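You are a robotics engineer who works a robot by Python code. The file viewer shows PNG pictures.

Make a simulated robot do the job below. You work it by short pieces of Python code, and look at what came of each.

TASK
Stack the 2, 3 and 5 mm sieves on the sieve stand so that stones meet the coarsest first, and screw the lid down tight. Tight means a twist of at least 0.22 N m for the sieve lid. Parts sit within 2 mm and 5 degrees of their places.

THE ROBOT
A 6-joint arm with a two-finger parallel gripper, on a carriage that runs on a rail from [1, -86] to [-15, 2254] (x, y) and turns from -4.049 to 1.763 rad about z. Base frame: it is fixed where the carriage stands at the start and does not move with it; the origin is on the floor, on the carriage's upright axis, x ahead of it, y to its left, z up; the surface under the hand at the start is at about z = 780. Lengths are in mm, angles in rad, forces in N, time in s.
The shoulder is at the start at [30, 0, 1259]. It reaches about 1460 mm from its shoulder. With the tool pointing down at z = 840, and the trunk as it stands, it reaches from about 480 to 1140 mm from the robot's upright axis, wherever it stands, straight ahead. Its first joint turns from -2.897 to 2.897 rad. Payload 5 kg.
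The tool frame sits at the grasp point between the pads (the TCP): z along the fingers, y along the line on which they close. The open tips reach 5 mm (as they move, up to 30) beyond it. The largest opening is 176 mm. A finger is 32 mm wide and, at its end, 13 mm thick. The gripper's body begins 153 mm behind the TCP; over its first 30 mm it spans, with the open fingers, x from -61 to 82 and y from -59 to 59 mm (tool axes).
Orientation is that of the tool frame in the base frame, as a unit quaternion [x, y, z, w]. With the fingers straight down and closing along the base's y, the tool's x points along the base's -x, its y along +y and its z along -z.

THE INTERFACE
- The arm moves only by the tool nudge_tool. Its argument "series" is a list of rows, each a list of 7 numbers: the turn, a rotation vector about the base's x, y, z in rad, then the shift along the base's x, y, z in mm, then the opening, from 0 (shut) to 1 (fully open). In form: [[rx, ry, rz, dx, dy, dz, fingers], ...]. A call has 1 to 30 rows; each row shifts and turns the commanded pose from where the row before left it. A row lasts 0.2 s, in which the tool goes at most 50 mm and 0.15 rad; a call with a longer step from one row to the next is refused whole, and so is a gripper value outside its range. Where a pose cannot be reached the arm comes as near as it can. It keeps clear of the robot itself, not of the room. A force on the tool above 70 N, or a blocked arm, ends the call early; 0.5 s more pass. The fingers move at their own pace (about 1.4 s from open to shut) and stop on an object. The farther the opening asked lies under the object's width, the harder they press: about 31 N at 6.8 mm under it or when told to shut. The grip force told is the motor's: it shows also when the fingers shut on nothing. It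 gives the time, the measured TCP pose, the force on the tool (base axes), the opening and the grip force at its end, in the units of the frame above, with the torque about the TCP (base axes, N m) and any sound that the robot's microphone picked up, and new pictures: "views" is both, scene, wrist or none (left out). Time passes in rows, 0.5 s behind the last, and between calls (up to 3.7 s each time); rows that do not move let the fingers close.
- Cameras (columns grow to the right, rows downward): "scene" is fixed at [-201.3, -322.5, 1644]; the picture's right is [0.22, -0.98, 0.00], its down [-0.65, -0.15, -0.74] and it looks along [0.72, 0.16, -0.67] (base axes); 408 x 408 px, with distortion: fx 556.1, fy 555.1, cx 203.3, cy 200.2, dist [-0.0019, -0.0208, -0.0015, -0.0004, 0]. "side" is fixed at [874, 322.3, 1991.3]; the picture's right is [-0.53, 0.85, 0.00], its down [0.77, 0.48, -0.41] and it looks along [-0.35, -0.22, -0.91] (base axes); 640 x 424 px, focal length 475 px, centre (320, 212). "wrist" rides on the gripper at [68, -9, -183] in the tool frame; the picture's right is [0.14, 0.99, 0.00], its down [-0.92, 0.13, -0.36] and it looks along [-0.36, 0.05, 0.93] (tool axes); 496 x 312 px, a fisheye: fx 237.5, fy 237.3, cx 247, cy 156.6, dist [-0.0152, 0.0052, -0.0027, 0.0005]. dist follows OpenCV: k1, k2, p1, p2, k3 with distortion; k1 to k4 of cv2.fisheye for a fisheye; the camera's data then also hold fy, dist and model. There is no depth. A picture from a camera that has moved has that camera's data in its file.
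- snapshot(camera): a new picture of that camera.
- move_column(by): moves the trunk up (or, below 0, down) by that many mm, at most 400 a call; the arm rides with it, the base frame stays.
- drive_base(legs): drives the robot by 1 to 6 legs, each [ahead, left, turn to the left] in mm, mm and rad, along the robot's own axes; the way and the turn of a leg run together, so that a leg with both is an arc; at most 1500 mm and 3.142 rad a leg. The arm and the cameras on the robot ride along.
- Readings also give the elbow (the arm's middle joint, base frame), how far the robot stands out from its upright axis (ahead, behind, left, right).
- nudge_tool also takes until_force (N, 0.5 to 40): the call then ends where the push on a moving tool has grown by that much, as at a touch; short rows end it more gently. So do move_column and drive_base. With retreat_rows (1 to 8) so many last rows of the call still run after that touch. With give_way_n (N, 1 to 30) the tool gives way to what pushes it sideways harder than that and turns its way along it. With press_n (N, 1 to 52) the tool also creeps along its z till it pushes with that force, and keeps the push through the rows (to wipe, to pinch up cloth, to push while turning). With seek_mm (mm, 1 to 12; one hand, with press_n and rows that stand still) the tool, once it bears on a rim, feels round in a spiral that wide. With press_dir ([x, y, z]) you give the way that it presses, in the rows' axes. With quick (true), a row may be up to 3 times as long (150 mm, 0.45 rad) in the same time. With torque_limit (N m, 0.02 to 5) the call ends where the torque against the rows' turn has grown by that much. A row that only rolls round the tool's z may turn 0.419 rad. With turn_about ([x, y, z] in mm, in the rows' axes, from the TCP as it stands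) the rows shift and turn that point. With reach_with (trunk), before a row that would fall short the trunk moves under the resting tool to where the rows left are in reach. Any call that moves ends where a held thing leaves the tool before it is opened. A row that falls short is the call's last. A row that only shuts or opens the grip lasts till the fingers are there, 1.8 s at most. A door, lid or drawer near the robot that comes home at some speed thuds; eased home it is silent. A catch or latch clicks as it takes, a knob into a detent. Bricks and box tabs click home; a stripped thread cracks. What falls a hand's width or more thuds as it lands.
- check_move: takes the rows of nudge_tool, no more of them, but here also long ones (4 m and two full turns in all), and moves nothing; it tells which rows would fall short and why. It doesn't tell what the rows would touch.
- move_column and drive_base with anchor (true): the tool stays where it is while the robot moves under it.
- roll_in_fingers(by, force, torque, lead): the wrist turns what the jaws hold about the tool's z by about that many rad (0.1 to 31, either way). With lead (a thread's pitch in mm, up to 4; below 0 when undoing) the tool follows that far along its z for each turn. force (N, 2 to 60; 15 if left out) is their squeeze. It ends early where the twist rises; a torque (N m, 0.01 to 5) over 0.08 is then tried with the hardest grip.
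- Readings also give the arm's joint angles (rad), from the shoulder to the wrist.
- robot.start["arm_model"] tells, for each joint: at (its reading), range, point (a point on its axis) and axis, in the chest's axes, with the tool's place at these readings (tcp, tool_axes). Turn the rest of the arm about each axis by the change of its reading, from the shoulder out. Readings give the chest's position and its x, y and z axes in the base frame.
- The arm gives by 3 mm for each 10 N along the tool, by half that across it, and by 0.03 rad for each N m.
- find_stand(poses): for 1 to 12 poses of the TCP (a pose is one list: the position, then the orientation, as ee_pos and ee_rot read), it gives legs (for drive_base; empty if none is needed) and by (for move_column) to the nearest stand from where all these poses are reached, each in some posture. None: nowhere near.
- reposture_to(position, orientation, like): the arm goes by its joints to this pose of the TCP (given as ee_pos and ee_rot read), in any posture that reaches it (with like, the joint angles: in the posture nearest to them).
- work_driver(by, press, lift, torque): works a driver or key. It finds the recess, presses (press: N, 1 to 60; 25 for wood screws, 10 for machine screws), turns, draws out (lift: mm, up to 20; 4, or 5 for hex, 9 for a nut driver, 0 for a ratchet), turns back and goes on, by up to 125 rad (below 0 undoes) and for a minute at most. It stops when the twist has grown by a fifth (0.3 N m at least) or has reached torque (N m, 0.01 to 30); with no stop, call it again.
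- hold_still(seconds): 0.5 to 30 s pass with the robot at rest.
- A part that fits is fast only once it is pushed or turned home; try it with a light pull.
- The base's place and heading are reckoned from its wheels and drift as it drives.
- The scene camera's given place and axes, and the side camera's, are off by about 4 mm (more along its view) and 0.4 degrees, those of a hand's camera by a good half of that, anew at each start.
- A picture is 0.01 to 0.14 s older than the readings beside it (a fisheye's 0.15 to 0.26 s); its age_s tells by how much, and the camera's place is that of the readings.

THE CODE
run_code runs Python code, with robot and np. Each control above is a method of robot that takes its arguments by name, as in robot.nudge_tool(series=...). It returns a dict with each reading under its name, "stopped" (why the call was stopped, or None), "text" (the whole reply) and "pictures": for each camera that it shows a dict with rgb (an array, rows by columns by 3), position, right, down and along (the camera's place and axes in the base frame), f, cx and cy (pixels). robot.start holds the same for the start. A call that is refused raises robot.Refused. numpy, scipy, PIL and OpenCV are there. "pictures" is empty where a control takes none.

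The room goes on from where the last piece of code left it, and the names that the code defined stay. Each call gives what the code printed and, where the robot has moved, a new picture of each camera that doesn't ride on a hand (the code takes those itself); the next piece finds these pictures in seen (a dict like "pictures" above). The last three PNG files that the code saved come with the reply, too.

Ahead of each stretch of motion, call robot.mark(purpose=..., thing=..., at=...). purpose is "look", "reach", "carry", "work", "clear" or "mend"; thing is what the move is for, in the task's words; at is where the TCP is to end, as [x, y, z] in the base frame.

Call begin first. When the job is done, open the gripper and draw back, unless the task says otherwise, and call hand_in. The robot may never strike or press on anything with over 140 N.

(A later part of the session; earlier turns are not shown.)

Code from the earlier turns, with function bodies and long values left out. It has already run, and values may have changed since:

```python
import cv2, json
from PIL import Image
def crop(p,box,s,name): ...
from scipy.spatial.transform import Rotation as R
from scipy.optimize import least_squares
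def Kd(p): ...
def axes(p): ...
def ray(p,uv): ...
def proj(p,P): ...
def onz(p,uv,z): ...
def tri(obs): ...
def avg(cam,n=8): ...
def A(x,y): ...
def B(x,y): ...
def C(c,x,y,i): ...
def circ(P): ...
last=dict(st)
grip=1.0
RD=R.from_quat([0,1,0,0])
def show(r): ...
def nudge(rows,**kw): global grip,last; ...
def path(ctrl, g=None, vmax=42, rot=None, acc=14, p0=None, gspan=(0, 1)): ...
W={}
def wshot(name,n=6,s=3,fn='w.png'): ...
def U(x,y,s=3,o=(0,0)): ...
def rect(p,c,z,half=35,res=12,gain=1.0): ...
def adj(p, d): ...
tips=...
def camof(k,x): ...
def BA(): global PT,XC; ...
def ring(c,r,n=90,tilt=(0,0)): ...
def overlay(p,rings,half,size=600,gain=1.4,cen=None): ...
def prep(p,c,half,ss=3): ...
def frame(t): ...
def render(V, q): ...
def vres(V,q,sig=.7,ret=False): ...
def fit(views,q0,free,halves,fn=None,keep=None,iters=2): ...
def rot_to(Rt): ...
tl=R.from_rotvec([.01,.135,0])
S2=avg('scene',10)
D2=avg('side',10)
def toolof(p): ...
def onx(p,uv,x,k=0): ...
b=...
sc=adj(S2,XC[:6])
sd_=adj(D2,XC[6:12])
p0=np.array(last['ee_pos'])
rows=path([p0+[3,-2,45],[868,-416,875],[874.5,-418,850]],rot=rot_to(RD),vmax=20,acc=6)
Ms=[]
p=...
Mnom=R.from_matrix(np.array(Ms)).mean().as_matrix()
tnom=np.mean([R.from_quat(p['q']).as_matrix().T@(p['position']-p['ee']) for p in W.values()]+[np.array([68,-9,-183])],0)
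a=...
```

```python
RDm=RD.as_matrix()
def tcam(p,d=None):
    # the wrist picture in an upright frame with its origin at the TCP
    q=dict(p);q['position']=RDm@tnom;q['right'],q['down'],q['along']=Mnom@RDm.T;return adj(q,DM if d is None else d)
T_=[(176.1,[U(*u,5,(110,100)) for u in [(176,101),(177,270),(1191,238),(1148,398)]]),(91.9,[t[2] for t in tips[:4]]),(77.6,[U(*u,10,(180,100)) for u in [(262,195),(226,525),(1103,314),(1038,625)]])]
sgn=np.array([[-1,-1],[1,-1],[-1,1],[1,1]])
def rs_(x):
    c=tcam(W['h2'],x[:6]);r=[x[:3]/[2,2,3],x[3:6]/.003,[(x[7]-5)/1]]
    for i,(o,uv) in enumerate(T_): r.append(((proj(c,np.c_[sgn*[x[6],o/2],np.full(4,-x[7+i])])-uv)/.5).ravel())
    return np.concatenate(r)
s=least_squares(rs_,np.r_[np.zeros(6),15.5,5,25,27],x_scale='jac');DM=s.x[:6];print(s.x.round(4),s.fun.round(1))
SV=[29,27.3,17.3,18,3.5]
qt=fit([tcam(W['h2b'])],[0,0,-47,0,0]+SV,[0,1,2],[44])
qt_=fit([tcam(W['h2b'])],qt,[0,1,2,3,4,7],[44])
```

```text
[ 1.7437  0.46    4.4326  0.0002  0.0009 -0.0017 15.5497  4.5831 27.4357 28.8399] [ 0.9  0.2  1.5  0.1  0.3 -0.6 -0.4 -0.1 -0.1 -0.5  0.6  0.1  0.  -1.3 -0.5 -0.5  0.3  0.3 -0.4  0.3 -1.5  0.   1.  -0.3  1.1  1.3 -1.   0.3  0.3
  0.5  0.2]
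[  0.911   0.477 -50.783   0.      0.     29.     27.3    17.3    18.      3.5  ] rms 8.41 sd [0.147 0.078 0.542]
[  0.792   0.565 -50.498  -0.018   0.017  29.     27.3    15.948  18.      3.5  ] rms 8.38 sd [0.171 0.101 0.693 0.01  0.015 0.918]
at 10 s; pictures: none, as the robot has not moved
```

```python
CMD=np.array([872.6,-418.6,847.8])
_n=nudge
def nudge(rows,**kw):
    global CMD
    r=_n(rows,**kw)
    CMD=CMD+np.array(rows)[:,3:6].sum(0) if (r['stopped'] is None and 'press_n' not in kw) else np.array(r['ee_pos'])
    print('CMD',CMD.round(1));return r
def go(ctrl,**kw): return path(ctrl,p0=CMD,**kw)
T=CMD+[.9,.5,-34.5]
robot.mark(purpose='reach',thing='2 mm sieve',at=list(T))
rows=go([T],vmax=14,acc=5)+[[0,0,0,0,0,0,.28]]
r=nudge(rows)
p=wshot('c2')
qh=fit([tcam(p)],[0,0,-16,0,0]+SV,[0,1,2,3,4],[50],'a.png')
```

```text
{'stopped': None, 'clock': 12.8, 'ee_pos': [874.5, -418.3, 815.4], 'ee_rot': [-0.002, 1.0, 0.003, 0.003], 'force': [-0.9, -0.8, 0.9], 'moment': [0.02, 0.01, 0.07], 'opening': 57.6, 'grasp_force': 30.4, 'joint angles': [0.463, 1.147, 0.0, 1.312, 0.012, 0.681, -0.478]}
CMD [ 873.5 -418.1  813.3]
[  0.267   0.024 -18.395  -0.008  -0.007  29.     27.3    17.3    18.      3.5  ] rms 9.07 sd [0.167 0.114 0.655 0.009 0.009]
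at 13 s; pictures: scene, side, w.png, a.png
```

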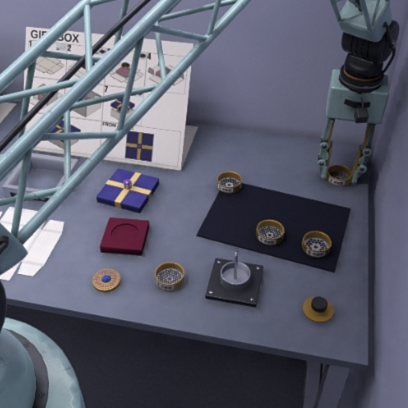

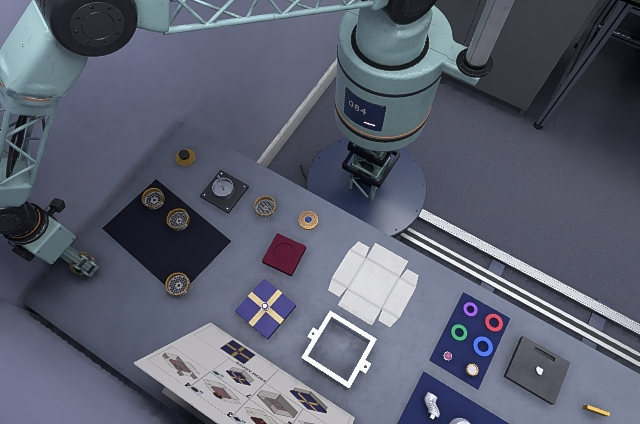

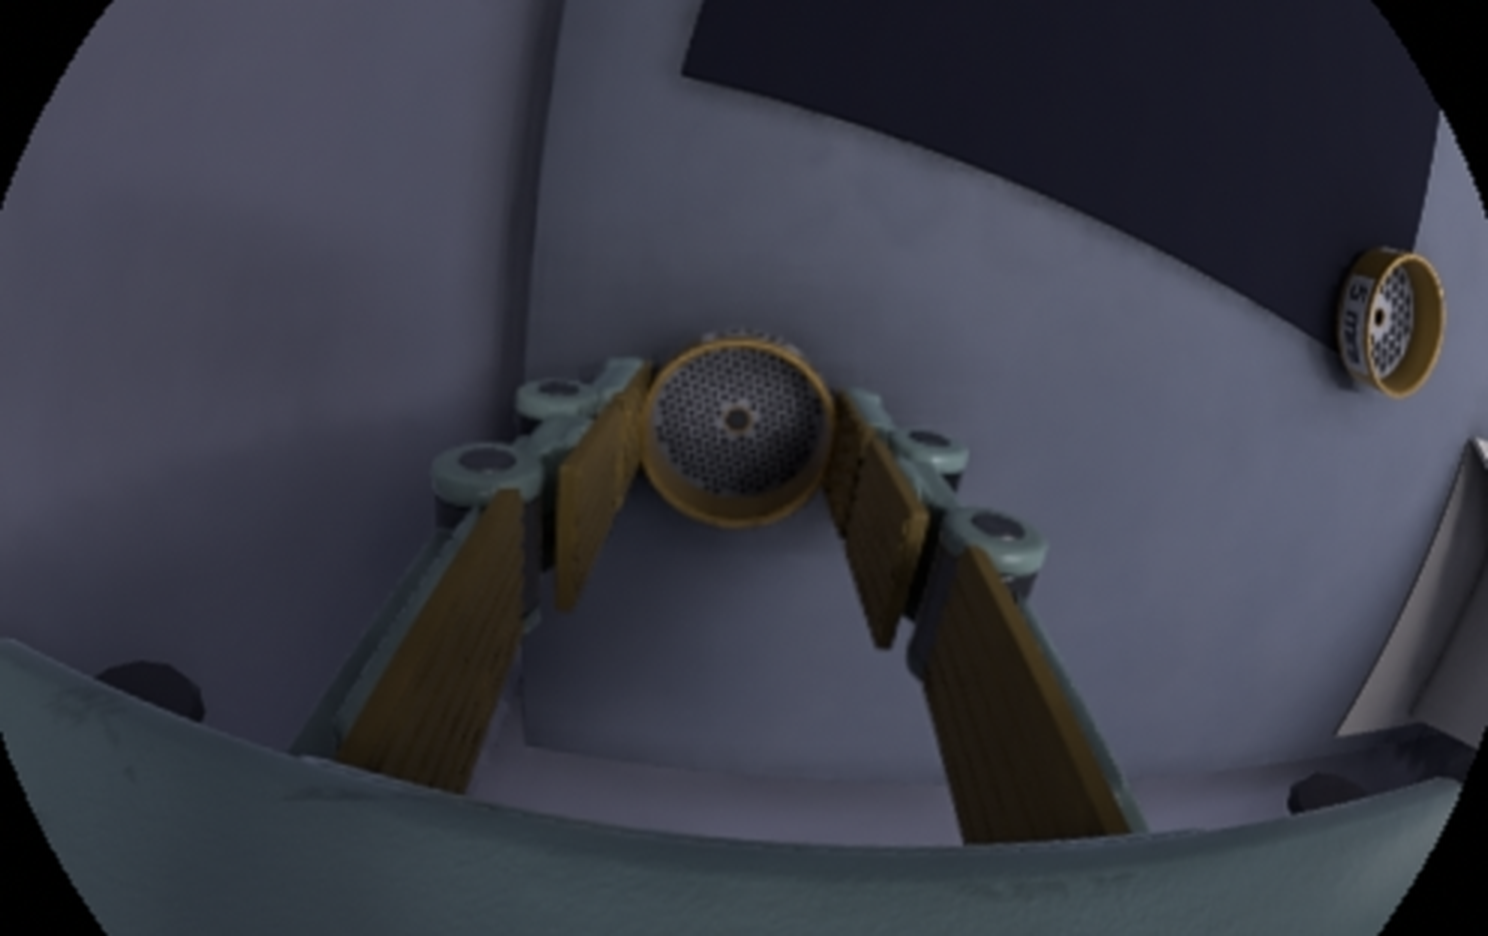

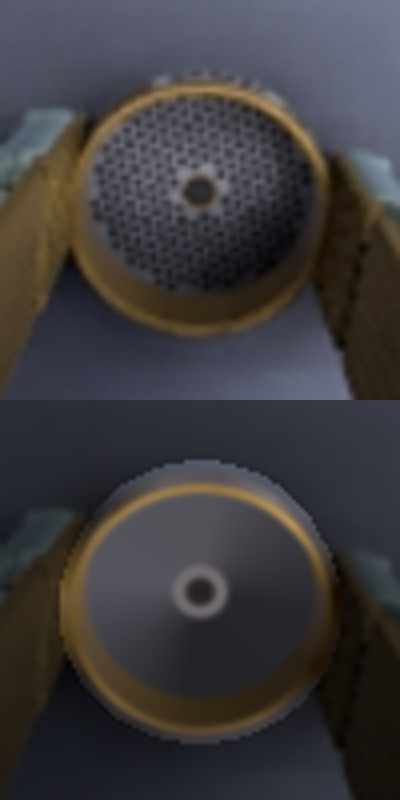

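```python
robot.mark(purpose='carry',thing='2 mm sieve',at=[501.5,-232.3,840])
rows=go([CMD+[0,0,90],[700,-330,935],[538,-249,923]],vmax=42,acc=10);print(len(rows))
r=nudge(rows)
p=wshot('p2')
qh=fit([tcam(p)],[0,0,-17,0,0]+SV,[0,1,2,3,4],[50])
crop(np.clip(p['f32']*1.4,0,255).astype(np.uint8),(200,45,340,185),8,'a.png')
```

```text
14
{'stopped': None, 'clock': 16.1, 'ee_pos': [538.5, -248.1, 923.4], 'ee_rot': [-0.002, 1.0, 0.003, -0.001], 'force': [0.2, -0.7, -1.5], 'moment': [-0.03, 0.02, 0.01], 'opening': 57.6, 'grasp_force': 30.1, 'joint angles': [0.456, 0.721, 0.0, 2.295, 0.026, 0.129, -0.489]}
CMD [ 538. -249.  923.]
[ -0.029   0.034 -16.251  -0.032   0.014  29.     27.3    17.3    18.      3.5  ] rms 8.58 sd [0.109 0.091 0.425 0.008 0.006]
at 16 s; pictures: scene, side, w.png, a.png
```

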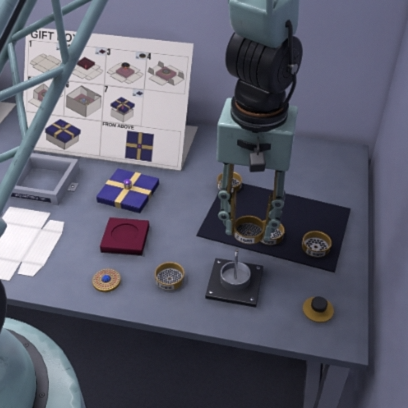

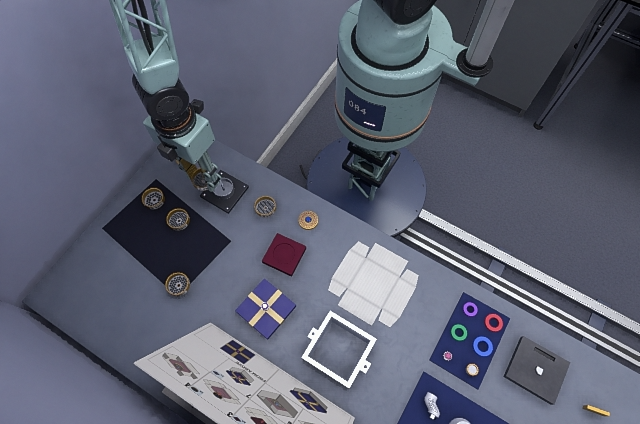

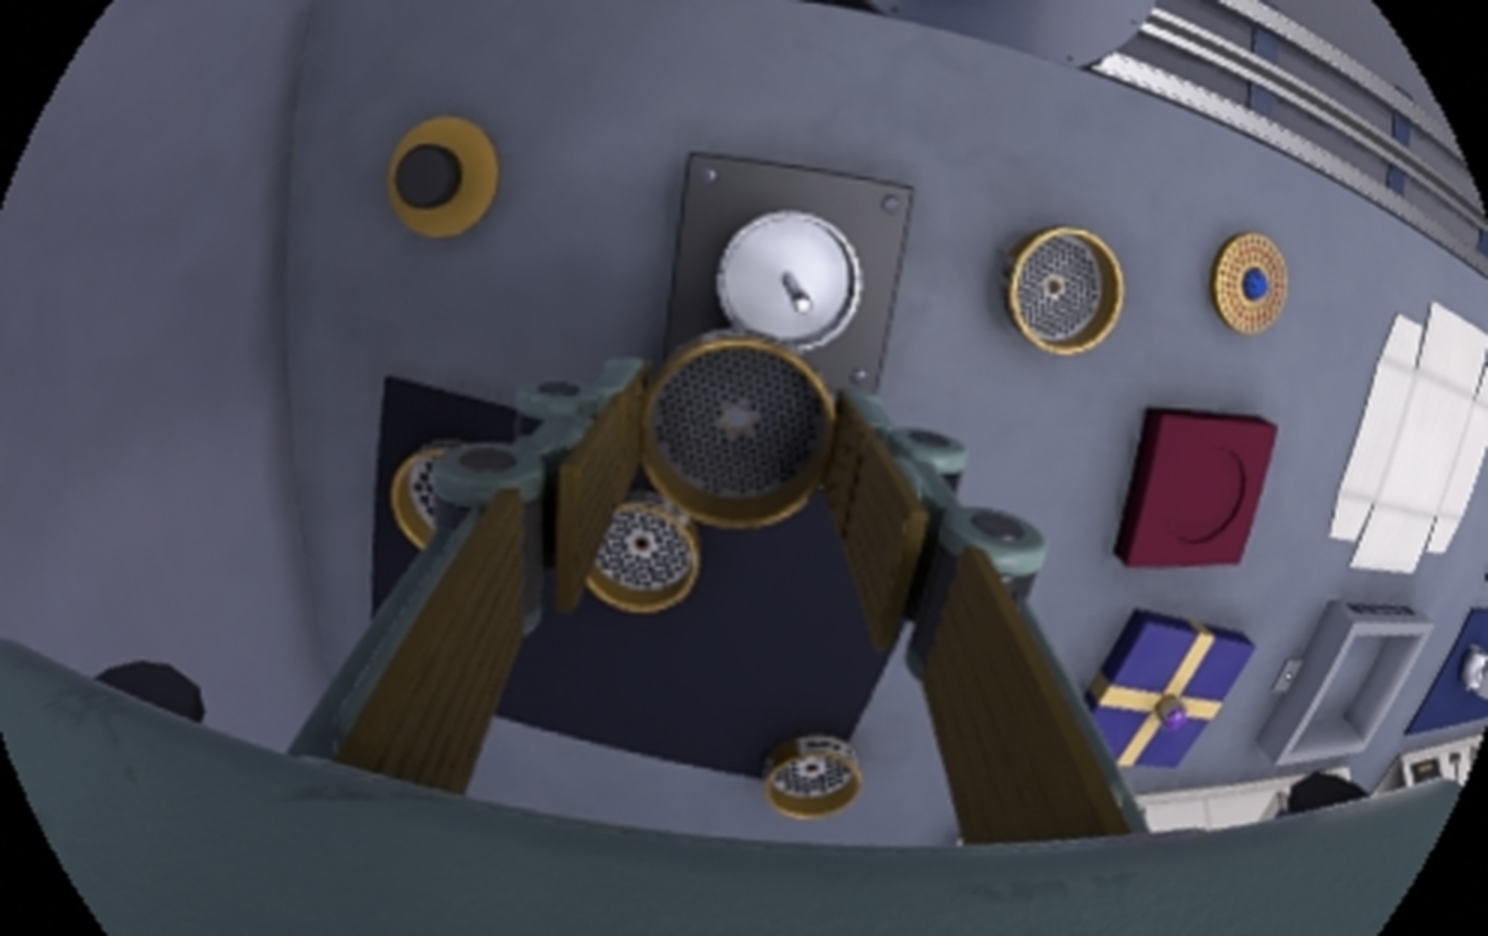

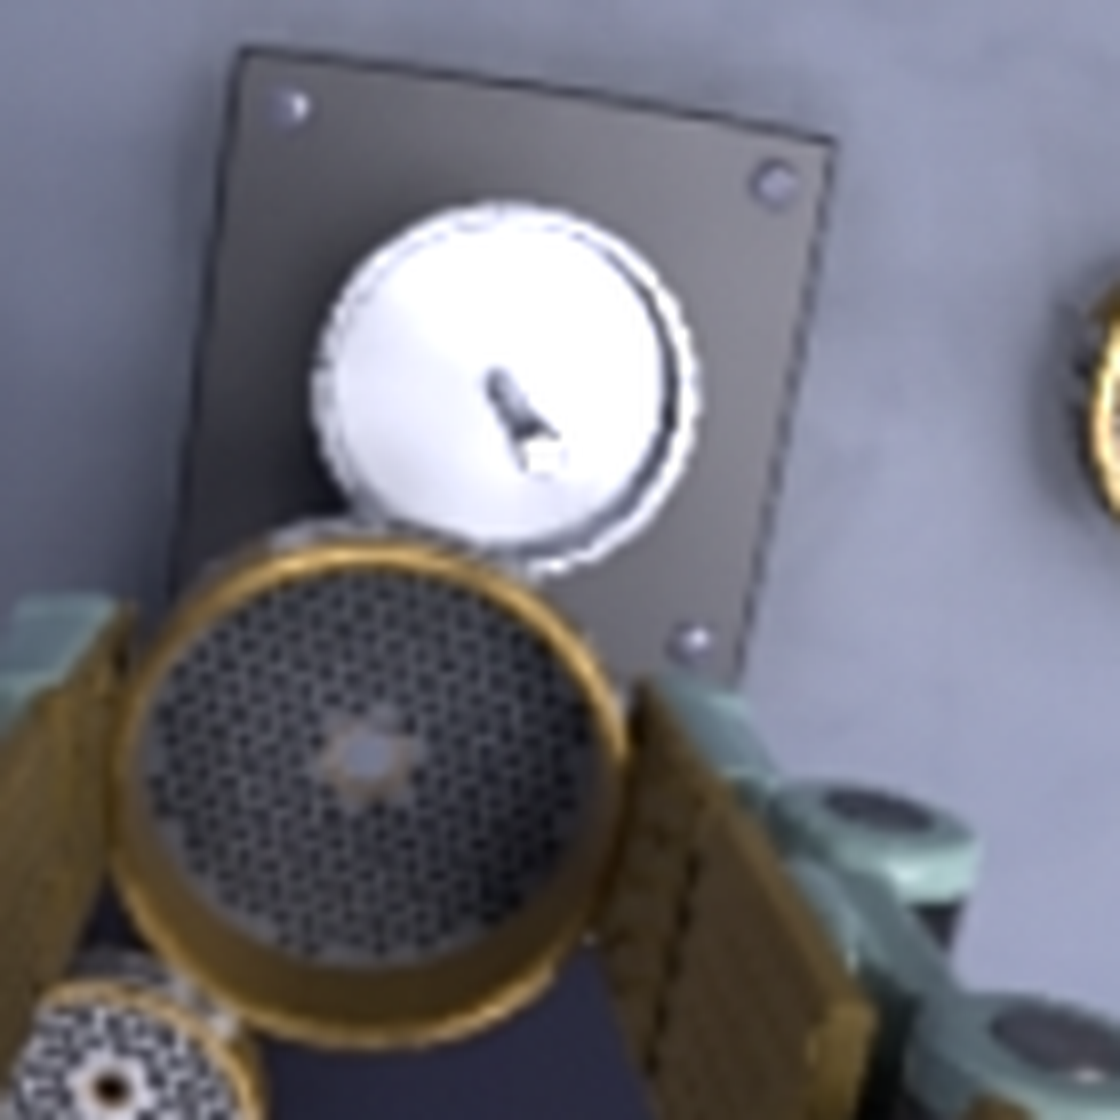

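```python
p=W['p2'];tp=tcam(p)
crop(p,(245,78,285,118),24,'a.png')
qp=fit([tp],[-36.5,16.5,-115,0,0,29,27.3,14,18,2.5],[0,1,2],[40],'b.png',keep=lambda V:(np.hypot(*(np.meshgrid(np.arange(80)+int(round(proj(tp,[-36.5,16.5,-123])[0][0]))-40-246,np.arange(80)+int(round(proj(tp,[-36.5,16.5,-123])[0][1]))-40-142)))>35).ravel())
sc=[U(*u,8,(200,45)) for u in [(286,106),(776,184),(691,644)]]
for z in (-130,-133,-136):
    P=onz(tp,sc,z);print(z,P[:,:2].round(1).tolist(),np.linalg.norm(P[0]-P[1]).round(1),np.linalg.norm(P[2]-P[1]).round(1),((P[0]+P[2])/2).round(1))
for z in (-45,-48,-51): print(onz(tp,U(541,452,8,(200,45)),z))
print('base',onz(tp,U(500,385,8,(200,45)),-128))
for z in (-32,-35):print('hole',onz(tp,U(369,757,8,(200,45)),z))
qp0=fit([camof('scene',XC),camof('side',XC)],[501.3,-232.3,810,0,0,29,27.3,14,18,2.5],[0,1,2,5,6,7,8],[22,20])
Image.fromarray(np.hstack([rect(tp,onz(tp,U(1054,287),-140)[0],-140,35,8,1.3),rect(tcam(W['c2']),[0,0],-34,35,8,1.6)])).save('c.png')
```

```text
[ -37.476   15.443 -113.922    0.       0.      29.      27.3     14.      18.       2.5  ] rms 16.27 sd [0.131 0.169 0.956]
-130 [[-77.7, -24.7], [-77.7, 55.1], [1.1, 54.5]] 79.8 78.9 [ -38.3   14.9 -130. ]
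-133 [[-77.8, -24.8], [-77.8, 55.7], [1.8, 55.1]] 80.5 79.6 [ -38.    15.2 -133. ]
-136 [[-78.0, -25.0], [-77.9, 56.3], [2.4, 55.8]] 81.3 80.4 [ -37.8   15.4 -136. ]
[[-37.66058526  15.21670376 -45.        ]]
[[-37.29027955  15.5309927  -48.        ]]
[[-36.91997384  15.84528164 -51.        ]]
base [[ -37.32925561   15.63016878 -128.        ]]
hole [[ -1.04268762  -0.20319458 -32.        ]]
hole [[ -0.13020266  -0.08831525 -35.        ]]
[ 501.214 -233.221  814.29     0.       0.      28.724   27.014   16.862   22.216    2.5  ] rms 9.9 sd [0.175 0.146 0.266 0.214 0.312 0.586 2.737]
at 16 s; pictures: a.png, b.png, c.png
```

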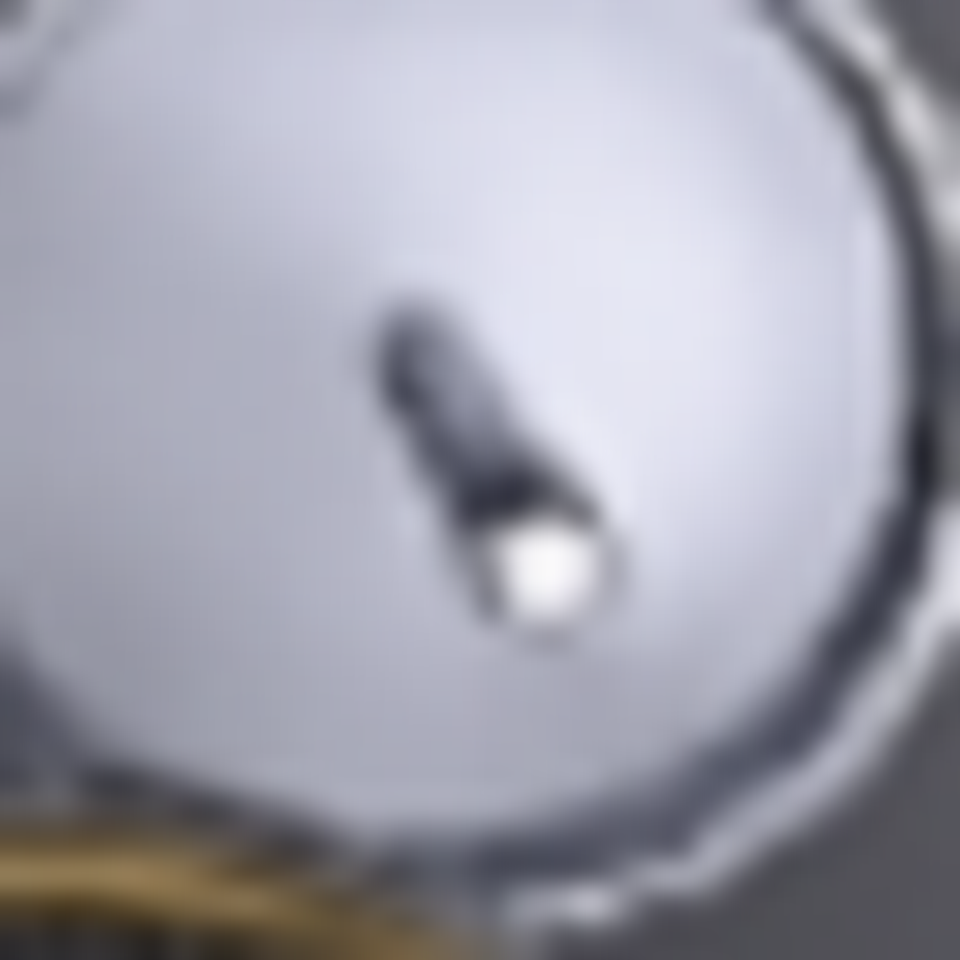

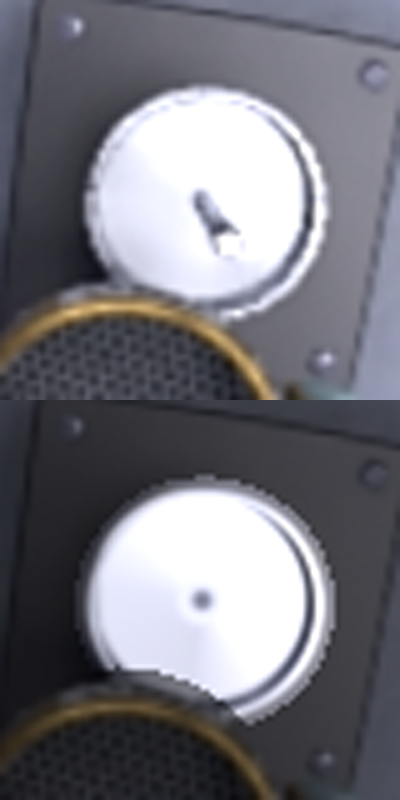

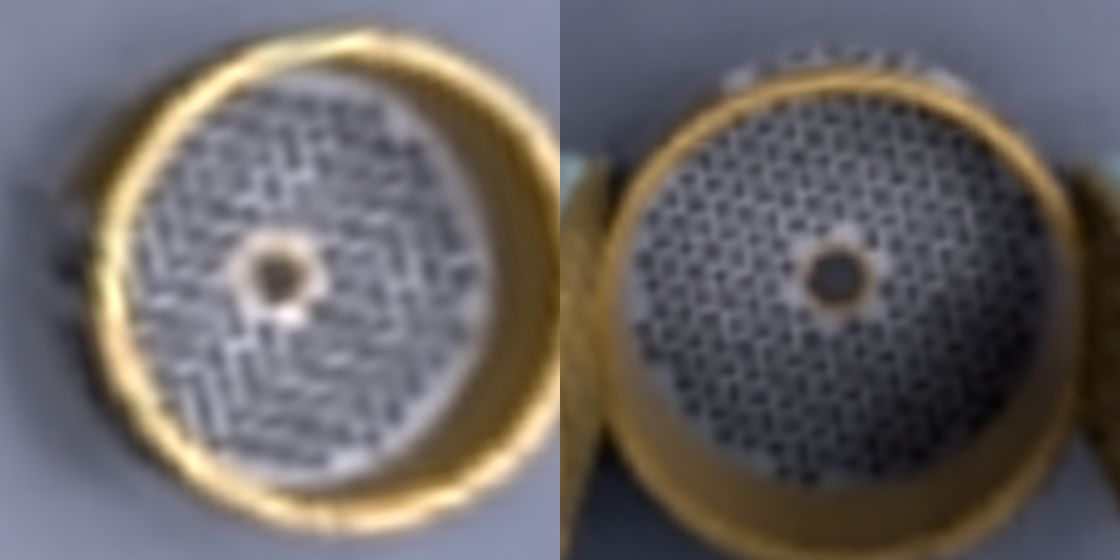

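```python
T=CMD+[-37.3,15.5,-8]
r=nudge(go([T+[0,0,7],T],vmax=14,acc=4))
p=wshot('o2')
def shift(pa,pb,ca,cb,z,box,res=4):
    # how a flat patch (box: x0,x1,y0,y1 about the stand's axis) has shifted between two tool-frame pictures
    def g(p,c,z):
        X,Y=np.meshgrid(np.arange(box[0],box[1],1/res),np.arange(box[2],box[3],1/res),indexing='ij')
        uv=proj(p,np.c_[X.ravel()+c[0],Y.ravel()+c[1],np.full(X.size,z)]).reshape(*X.shape,2).astype(np.float32)
        im=np.log(cv2.remap(p['f32'].mean(2),uv[...,0],uv[...,1],cv2.INTER_CUBIC)+10);return (cv2.GaussianBlur(im,(0,0),2)-cv2.GaussianBlur(im,(0,0),14)).astype(np.float32)
    a,b=g(pa,ca,z[0]),g(pb,cb,z[1])
    cc,M=cv2.findTransformECC(a,b,np.eye(2,3,dtype=np.float32),cv2.MOTION_TRANSLATION,(3,100,1e-6))
    Image.fromarray(np.clip(np.vstack([a,b])*300+128,0,255).astype(np.uint8)).resize((a.shape[1]*2,a.shape[0]*4)).save('b.png')
    return np.array(cb)+[M[1,2]/res,M[0,2]/res],cc
print(shift(tcam(W['p2']),tcam(p),[-37.3,15.5],[0,0],(-135,-127),(-56,-31,-56,56)))
print(toolof(W['p2'])[0],toolof(p)[0],(toolof(p)[1]*toolof(W['p2'])[1].inv()).as_rotvec())
crop(np.clip(p['f32']*1.8,0,255).astype(np.uint8),(195,85,295,185),10,'a.png')
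```

```text
{'stopped': None, 'clock': 17.9, 'ee_pos': [501.1, -233.6, 915.7], 'ee_rot': [-0.002, 1.0, 0.002, -0.001], 'force': [0.7, -0.2, -0.1], 'moment': [0.01, 0.04, 0.0], 'opening': 57.6, 'grasp_force': 29.7, 'joint angles': [0.463, 0.721, 0.0, 2.379, 0.061, 0.045, -0.527]}
CMD [ 500.7 -233.5  915. ]
(array([0.71913052, 1.00374508]), 0.9371943021752057)
[ 537.15709117 -245.85987432  922.54323259] [ 500.57901447 -232.0466884   915.0022988 ] [-0.00145243  0.00033858  0.00122513]
at 18 s; pictures: scene, side, w.png, b.png, a.png
```

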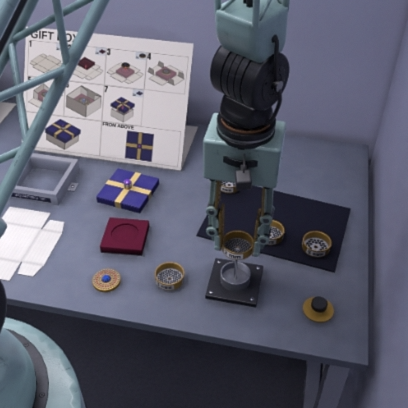

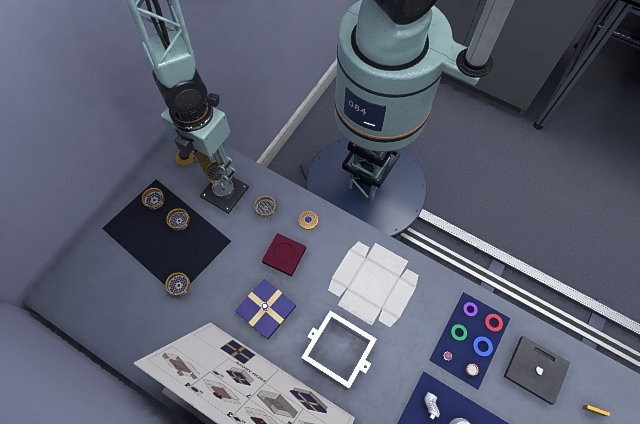

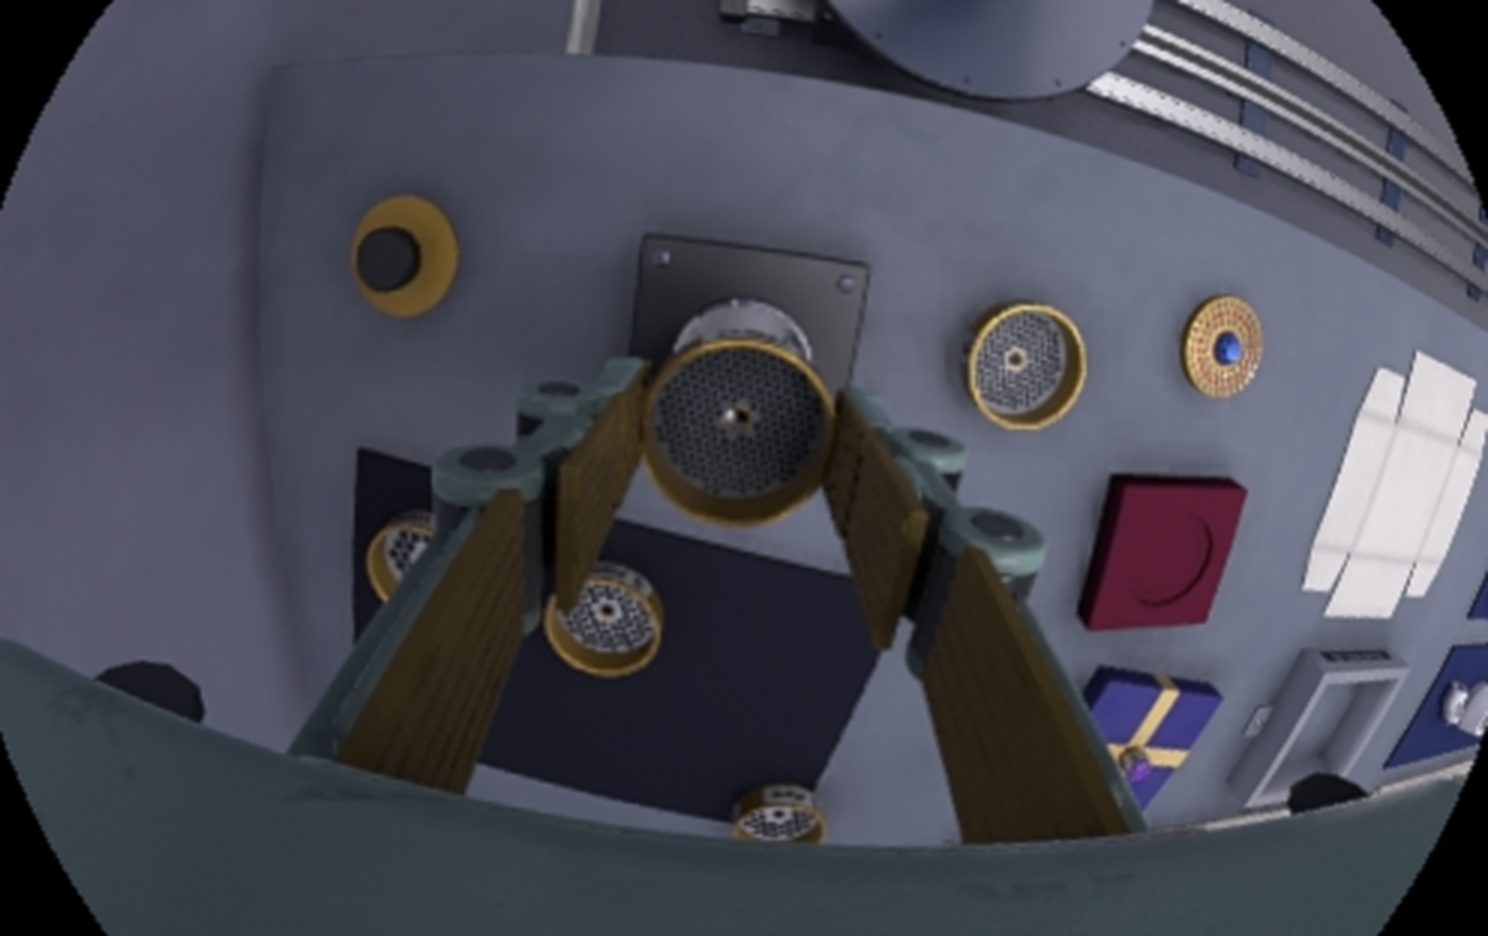

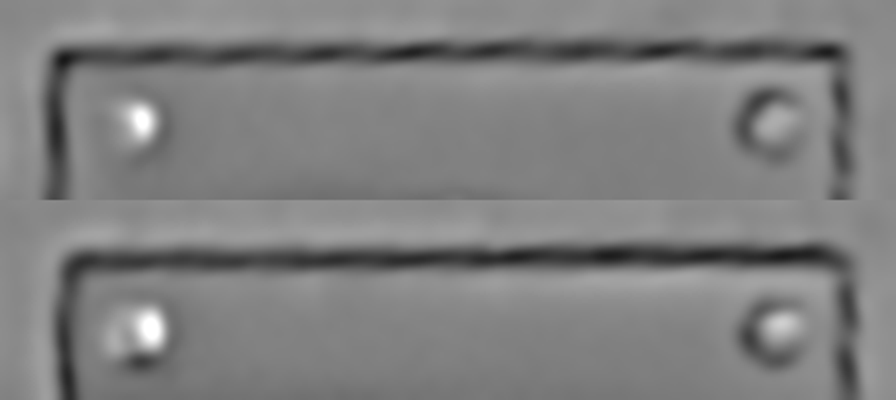

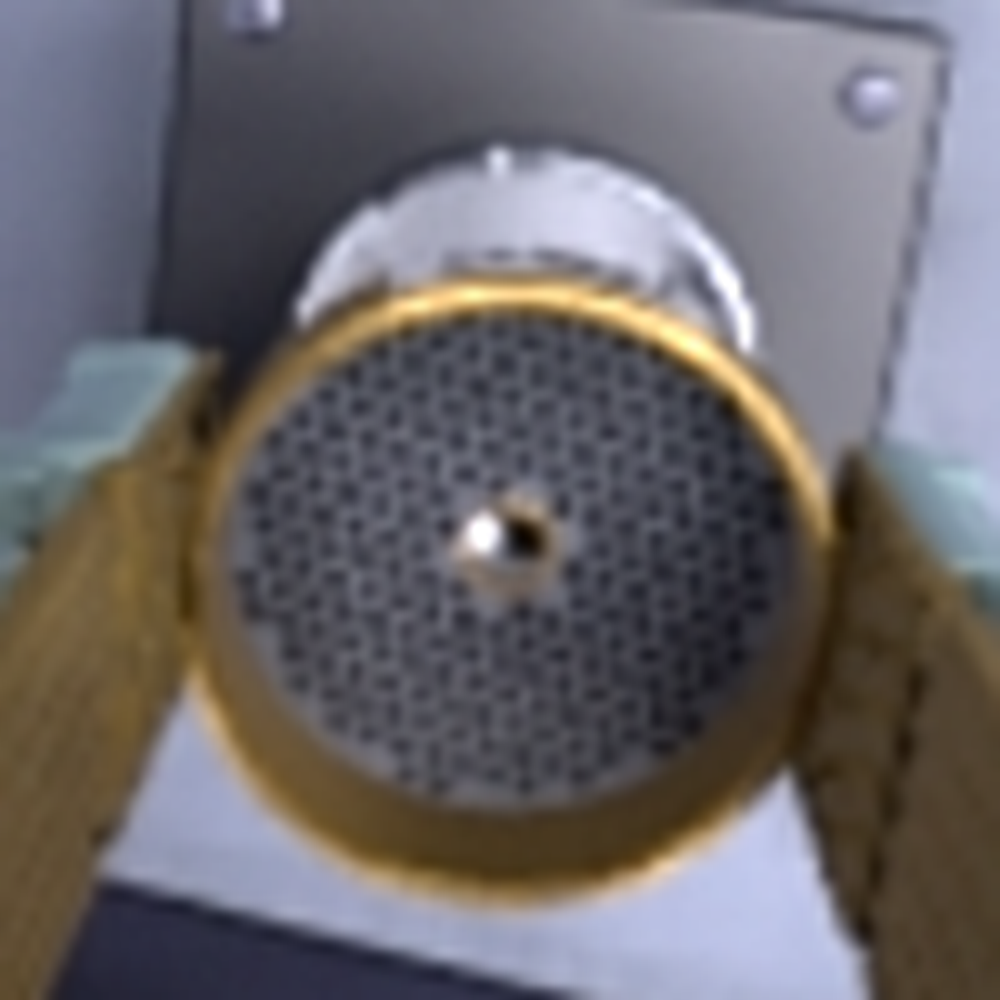

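```python
r1=tl*RD*R.from_quat(W['h2']['q']).inv();r2=RD*R.from_quat(W['g2']['q']).inv()
RC=r2*r1;print(RC.as_rotvec())
rad=np.array([471,-233,0])/525.5;print('about radial',RC.as_rotvec()@rad)
print(last['trunk travel left (down, up)'],last['chest position'],last['chest axes'])
fix=-RC.as_rotvec()
rows=[[*(fix/2),.35,.5,-.7,grip],[*(fix/2),.35,.5,-1.3,grip]]+[[0,0,0,0,0,-2,grip]]*6+[[0,0,0,0,0,-5,grip]]*11
print(robot.check_move(series=rows))
print(fit([tcam(W['o2'])],[0,0,-17,0,0]+SV,[0,1,2,3,4],[50]))
```

```text
[ 0.00371472 -0.00105065  0.00438468]
about radial 0.0037953101740737494
[-226.0, 124.0] [-0.1, -0.3, 1259.7] [[1.0, 0.0, -0.0001], [0.0, 1.0, -0.0001], [0.0001, 0.0001, 1.0]]
{'stopped': None, 'text': 'every row is in reach', 'every row is in reach': '', 'pictures': {}}
[  0.722   0.291 -19.951  -0.     -0.005  29.     27.3    17.3    18.      3.5  ] rms 9.09 sd [0.129 0.093 0.572 0.008 0.008]
[  0.72238284   0.29131809 -19.95137286  -0.0002421   -0.00474125  29.          27.3         17.3         18.           3.5       ]
at 18 s; pictures: scene, side
```

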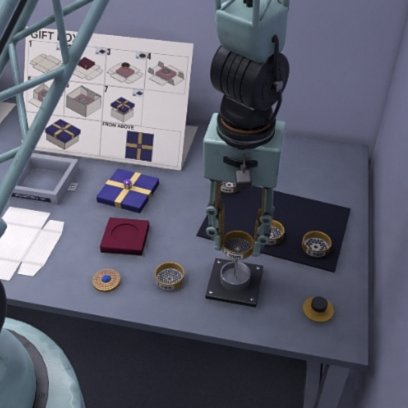

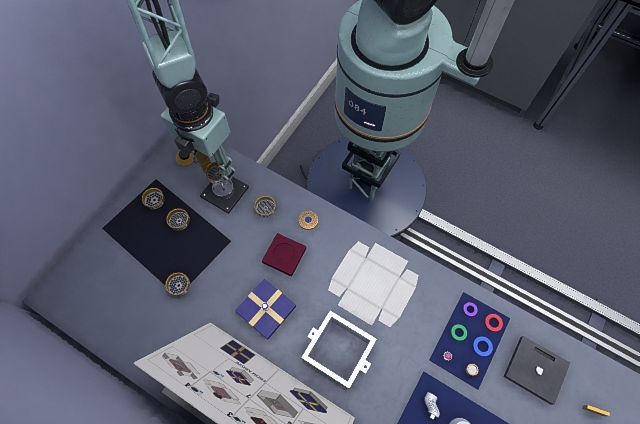

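```python
rows=[[*(fix/2),.35,.5,-.7,grip],[*(fix/2),.3,.45,-1.3,grip]]+[[0,0,0,0,0,-2,grip]]*5+[[0,0,0,0,0,-3.5,grip]]+[[0,0,0,0,0,-5,grip]]*9+[[0,0,0,0,0,-3.5,grip]]+[[0,0,0,0,0,-1.5,grip]]*8
r=nudge(rows,until_force=6)
p=wshot('d2')
crop(np.clip(p['f32']*1.8,0,255).astype(np.uint8),(195,85,295,185),10,'a.png')
```

```text
{'stopped': "stopped in row 25: the force on the tool changed by as much as was asked; the commanded pose now lies on the row's line, as far along as the tool got", 'clock': 23.4, 'ee_pos': [502.6, -233.2, 846.6], 'ee_rot': [0.001, 1.0, 0.001, 0.0], 'force': [0.3, 0.2, -0.8], 'moment': [0.02, 0.04, 0.02], 'opening': 57.6, 'grasp_force': 29.8, 'joint angles': [0.459, 0.855, 0.0, 2.368, 0.0, -0.084, -0.457]}
   stopped in row 25: the force on the tool changed by as much as was asked; the commanded pose now lies on the row's line, as far along as the tool got
CMD [ 502.6 -233.2  846.6]
at 23 s; pictures: scene, side, w.png, a.png
```

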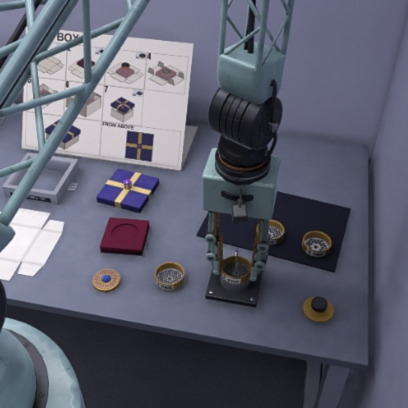

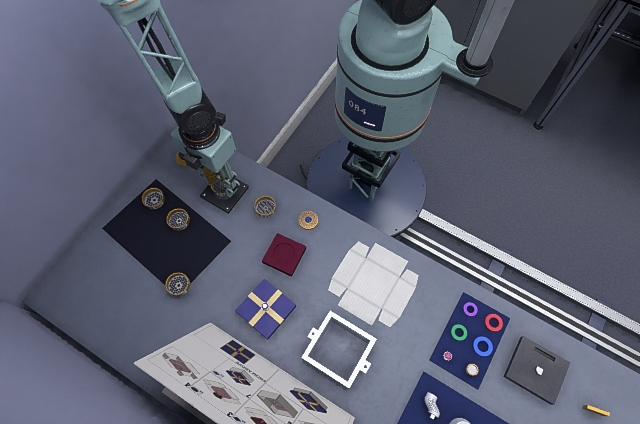

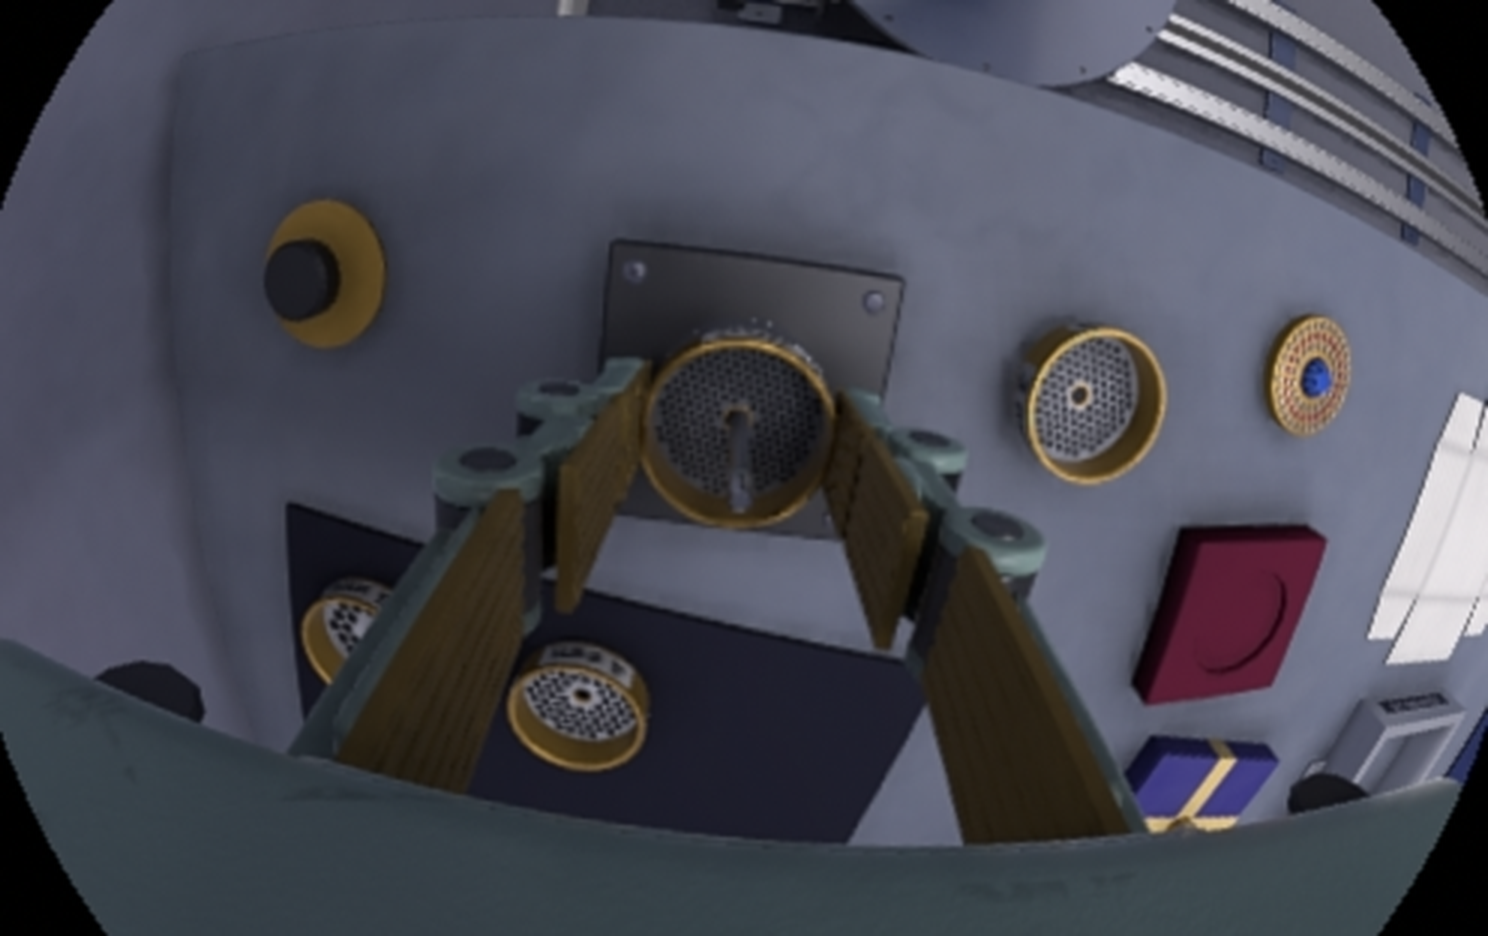

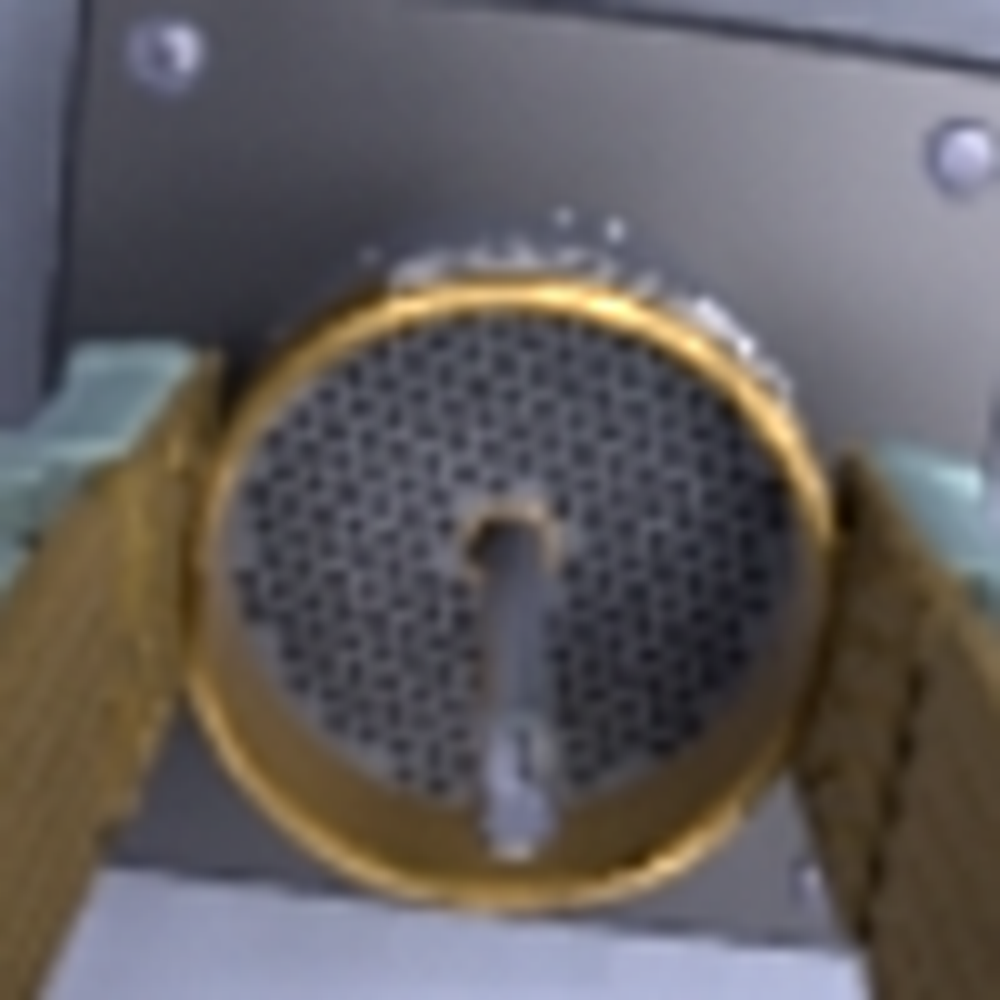

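```python
S3=avg('scene',10);crop(np.clip(S3['f32']*1.6,0,255).astype(np.uint8),(200,240,270,310),12,'a.png')
tp=tcam(W['d2'])
print(shift(tcam(W['p2']),tp,[-37.3,15.5],[0,0],(-135,-58.5),(-56,-36,-56,56)))
q3t=fit([tp],[-20,128.5,-48,0,0]+SV,[0,1,2],[40])
print(toolof(W['d2'])[0])
im3=rect(tp,q3t[:2],q3t[2]-17.3,35,8,1.3)
def pitch(im,res=8):
    g=im.mean(2);n=len(g);y,x=np.mgrid[:n,:n]-n/2;rr=np.hypot(x,y)/res;w=np.clip((17-rr)/4,0,1)*np.clip((rr-7)/3,0,1);g=(g-cv2.GaussianBlur(g,(0,0),res*3))*w
    F=np.abs(np.fft.fftshift(np.fft.fft2(g,(4096,4096))));f=np.fft.fftshift(np.fft.fftfreq(4096,1/res));fr=np.hypot(*np.meshgrid(f,f));F[fr<.13]=0;return 2/np.sqrt(3)/fr.ravel()[F.argmax()]
print('pitch near',pitch(im3),'held',pitch(rect(tcam(W['c2']),[0,0],-35,35,8)),'mid',pitch(rect(camof('h2',XC),PT['s4'],790,35,8)),'farleft',pitch(rect(camof('h2',XC),PT['s5'],790,35,8)))
Image.fromarray(im3).save('b.png')
crop(np.clip(W['d2']['f32'][::-1,::-1]*1.6,0,255).astype(np.uint8),(270,45,410,130),8,'c.png')
```

```text
(array([-0.21642792, -0.02050665]), 0.9253549955277034)
[-20.446 128.861 -46.599   0.      0.     29.     27.3    17.3    18.      3.5  ] rms 11.65 sd [0.073 0.192 0.331]
[ 501.91482589 -231.53246571  844.89938128]
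pitch near 4.20992988373306 held 3.2122259607622596 mid 5.213170873713632 farleft 6.089738582528539
at 23 s; pictures: a.png, b.png, c.png
```

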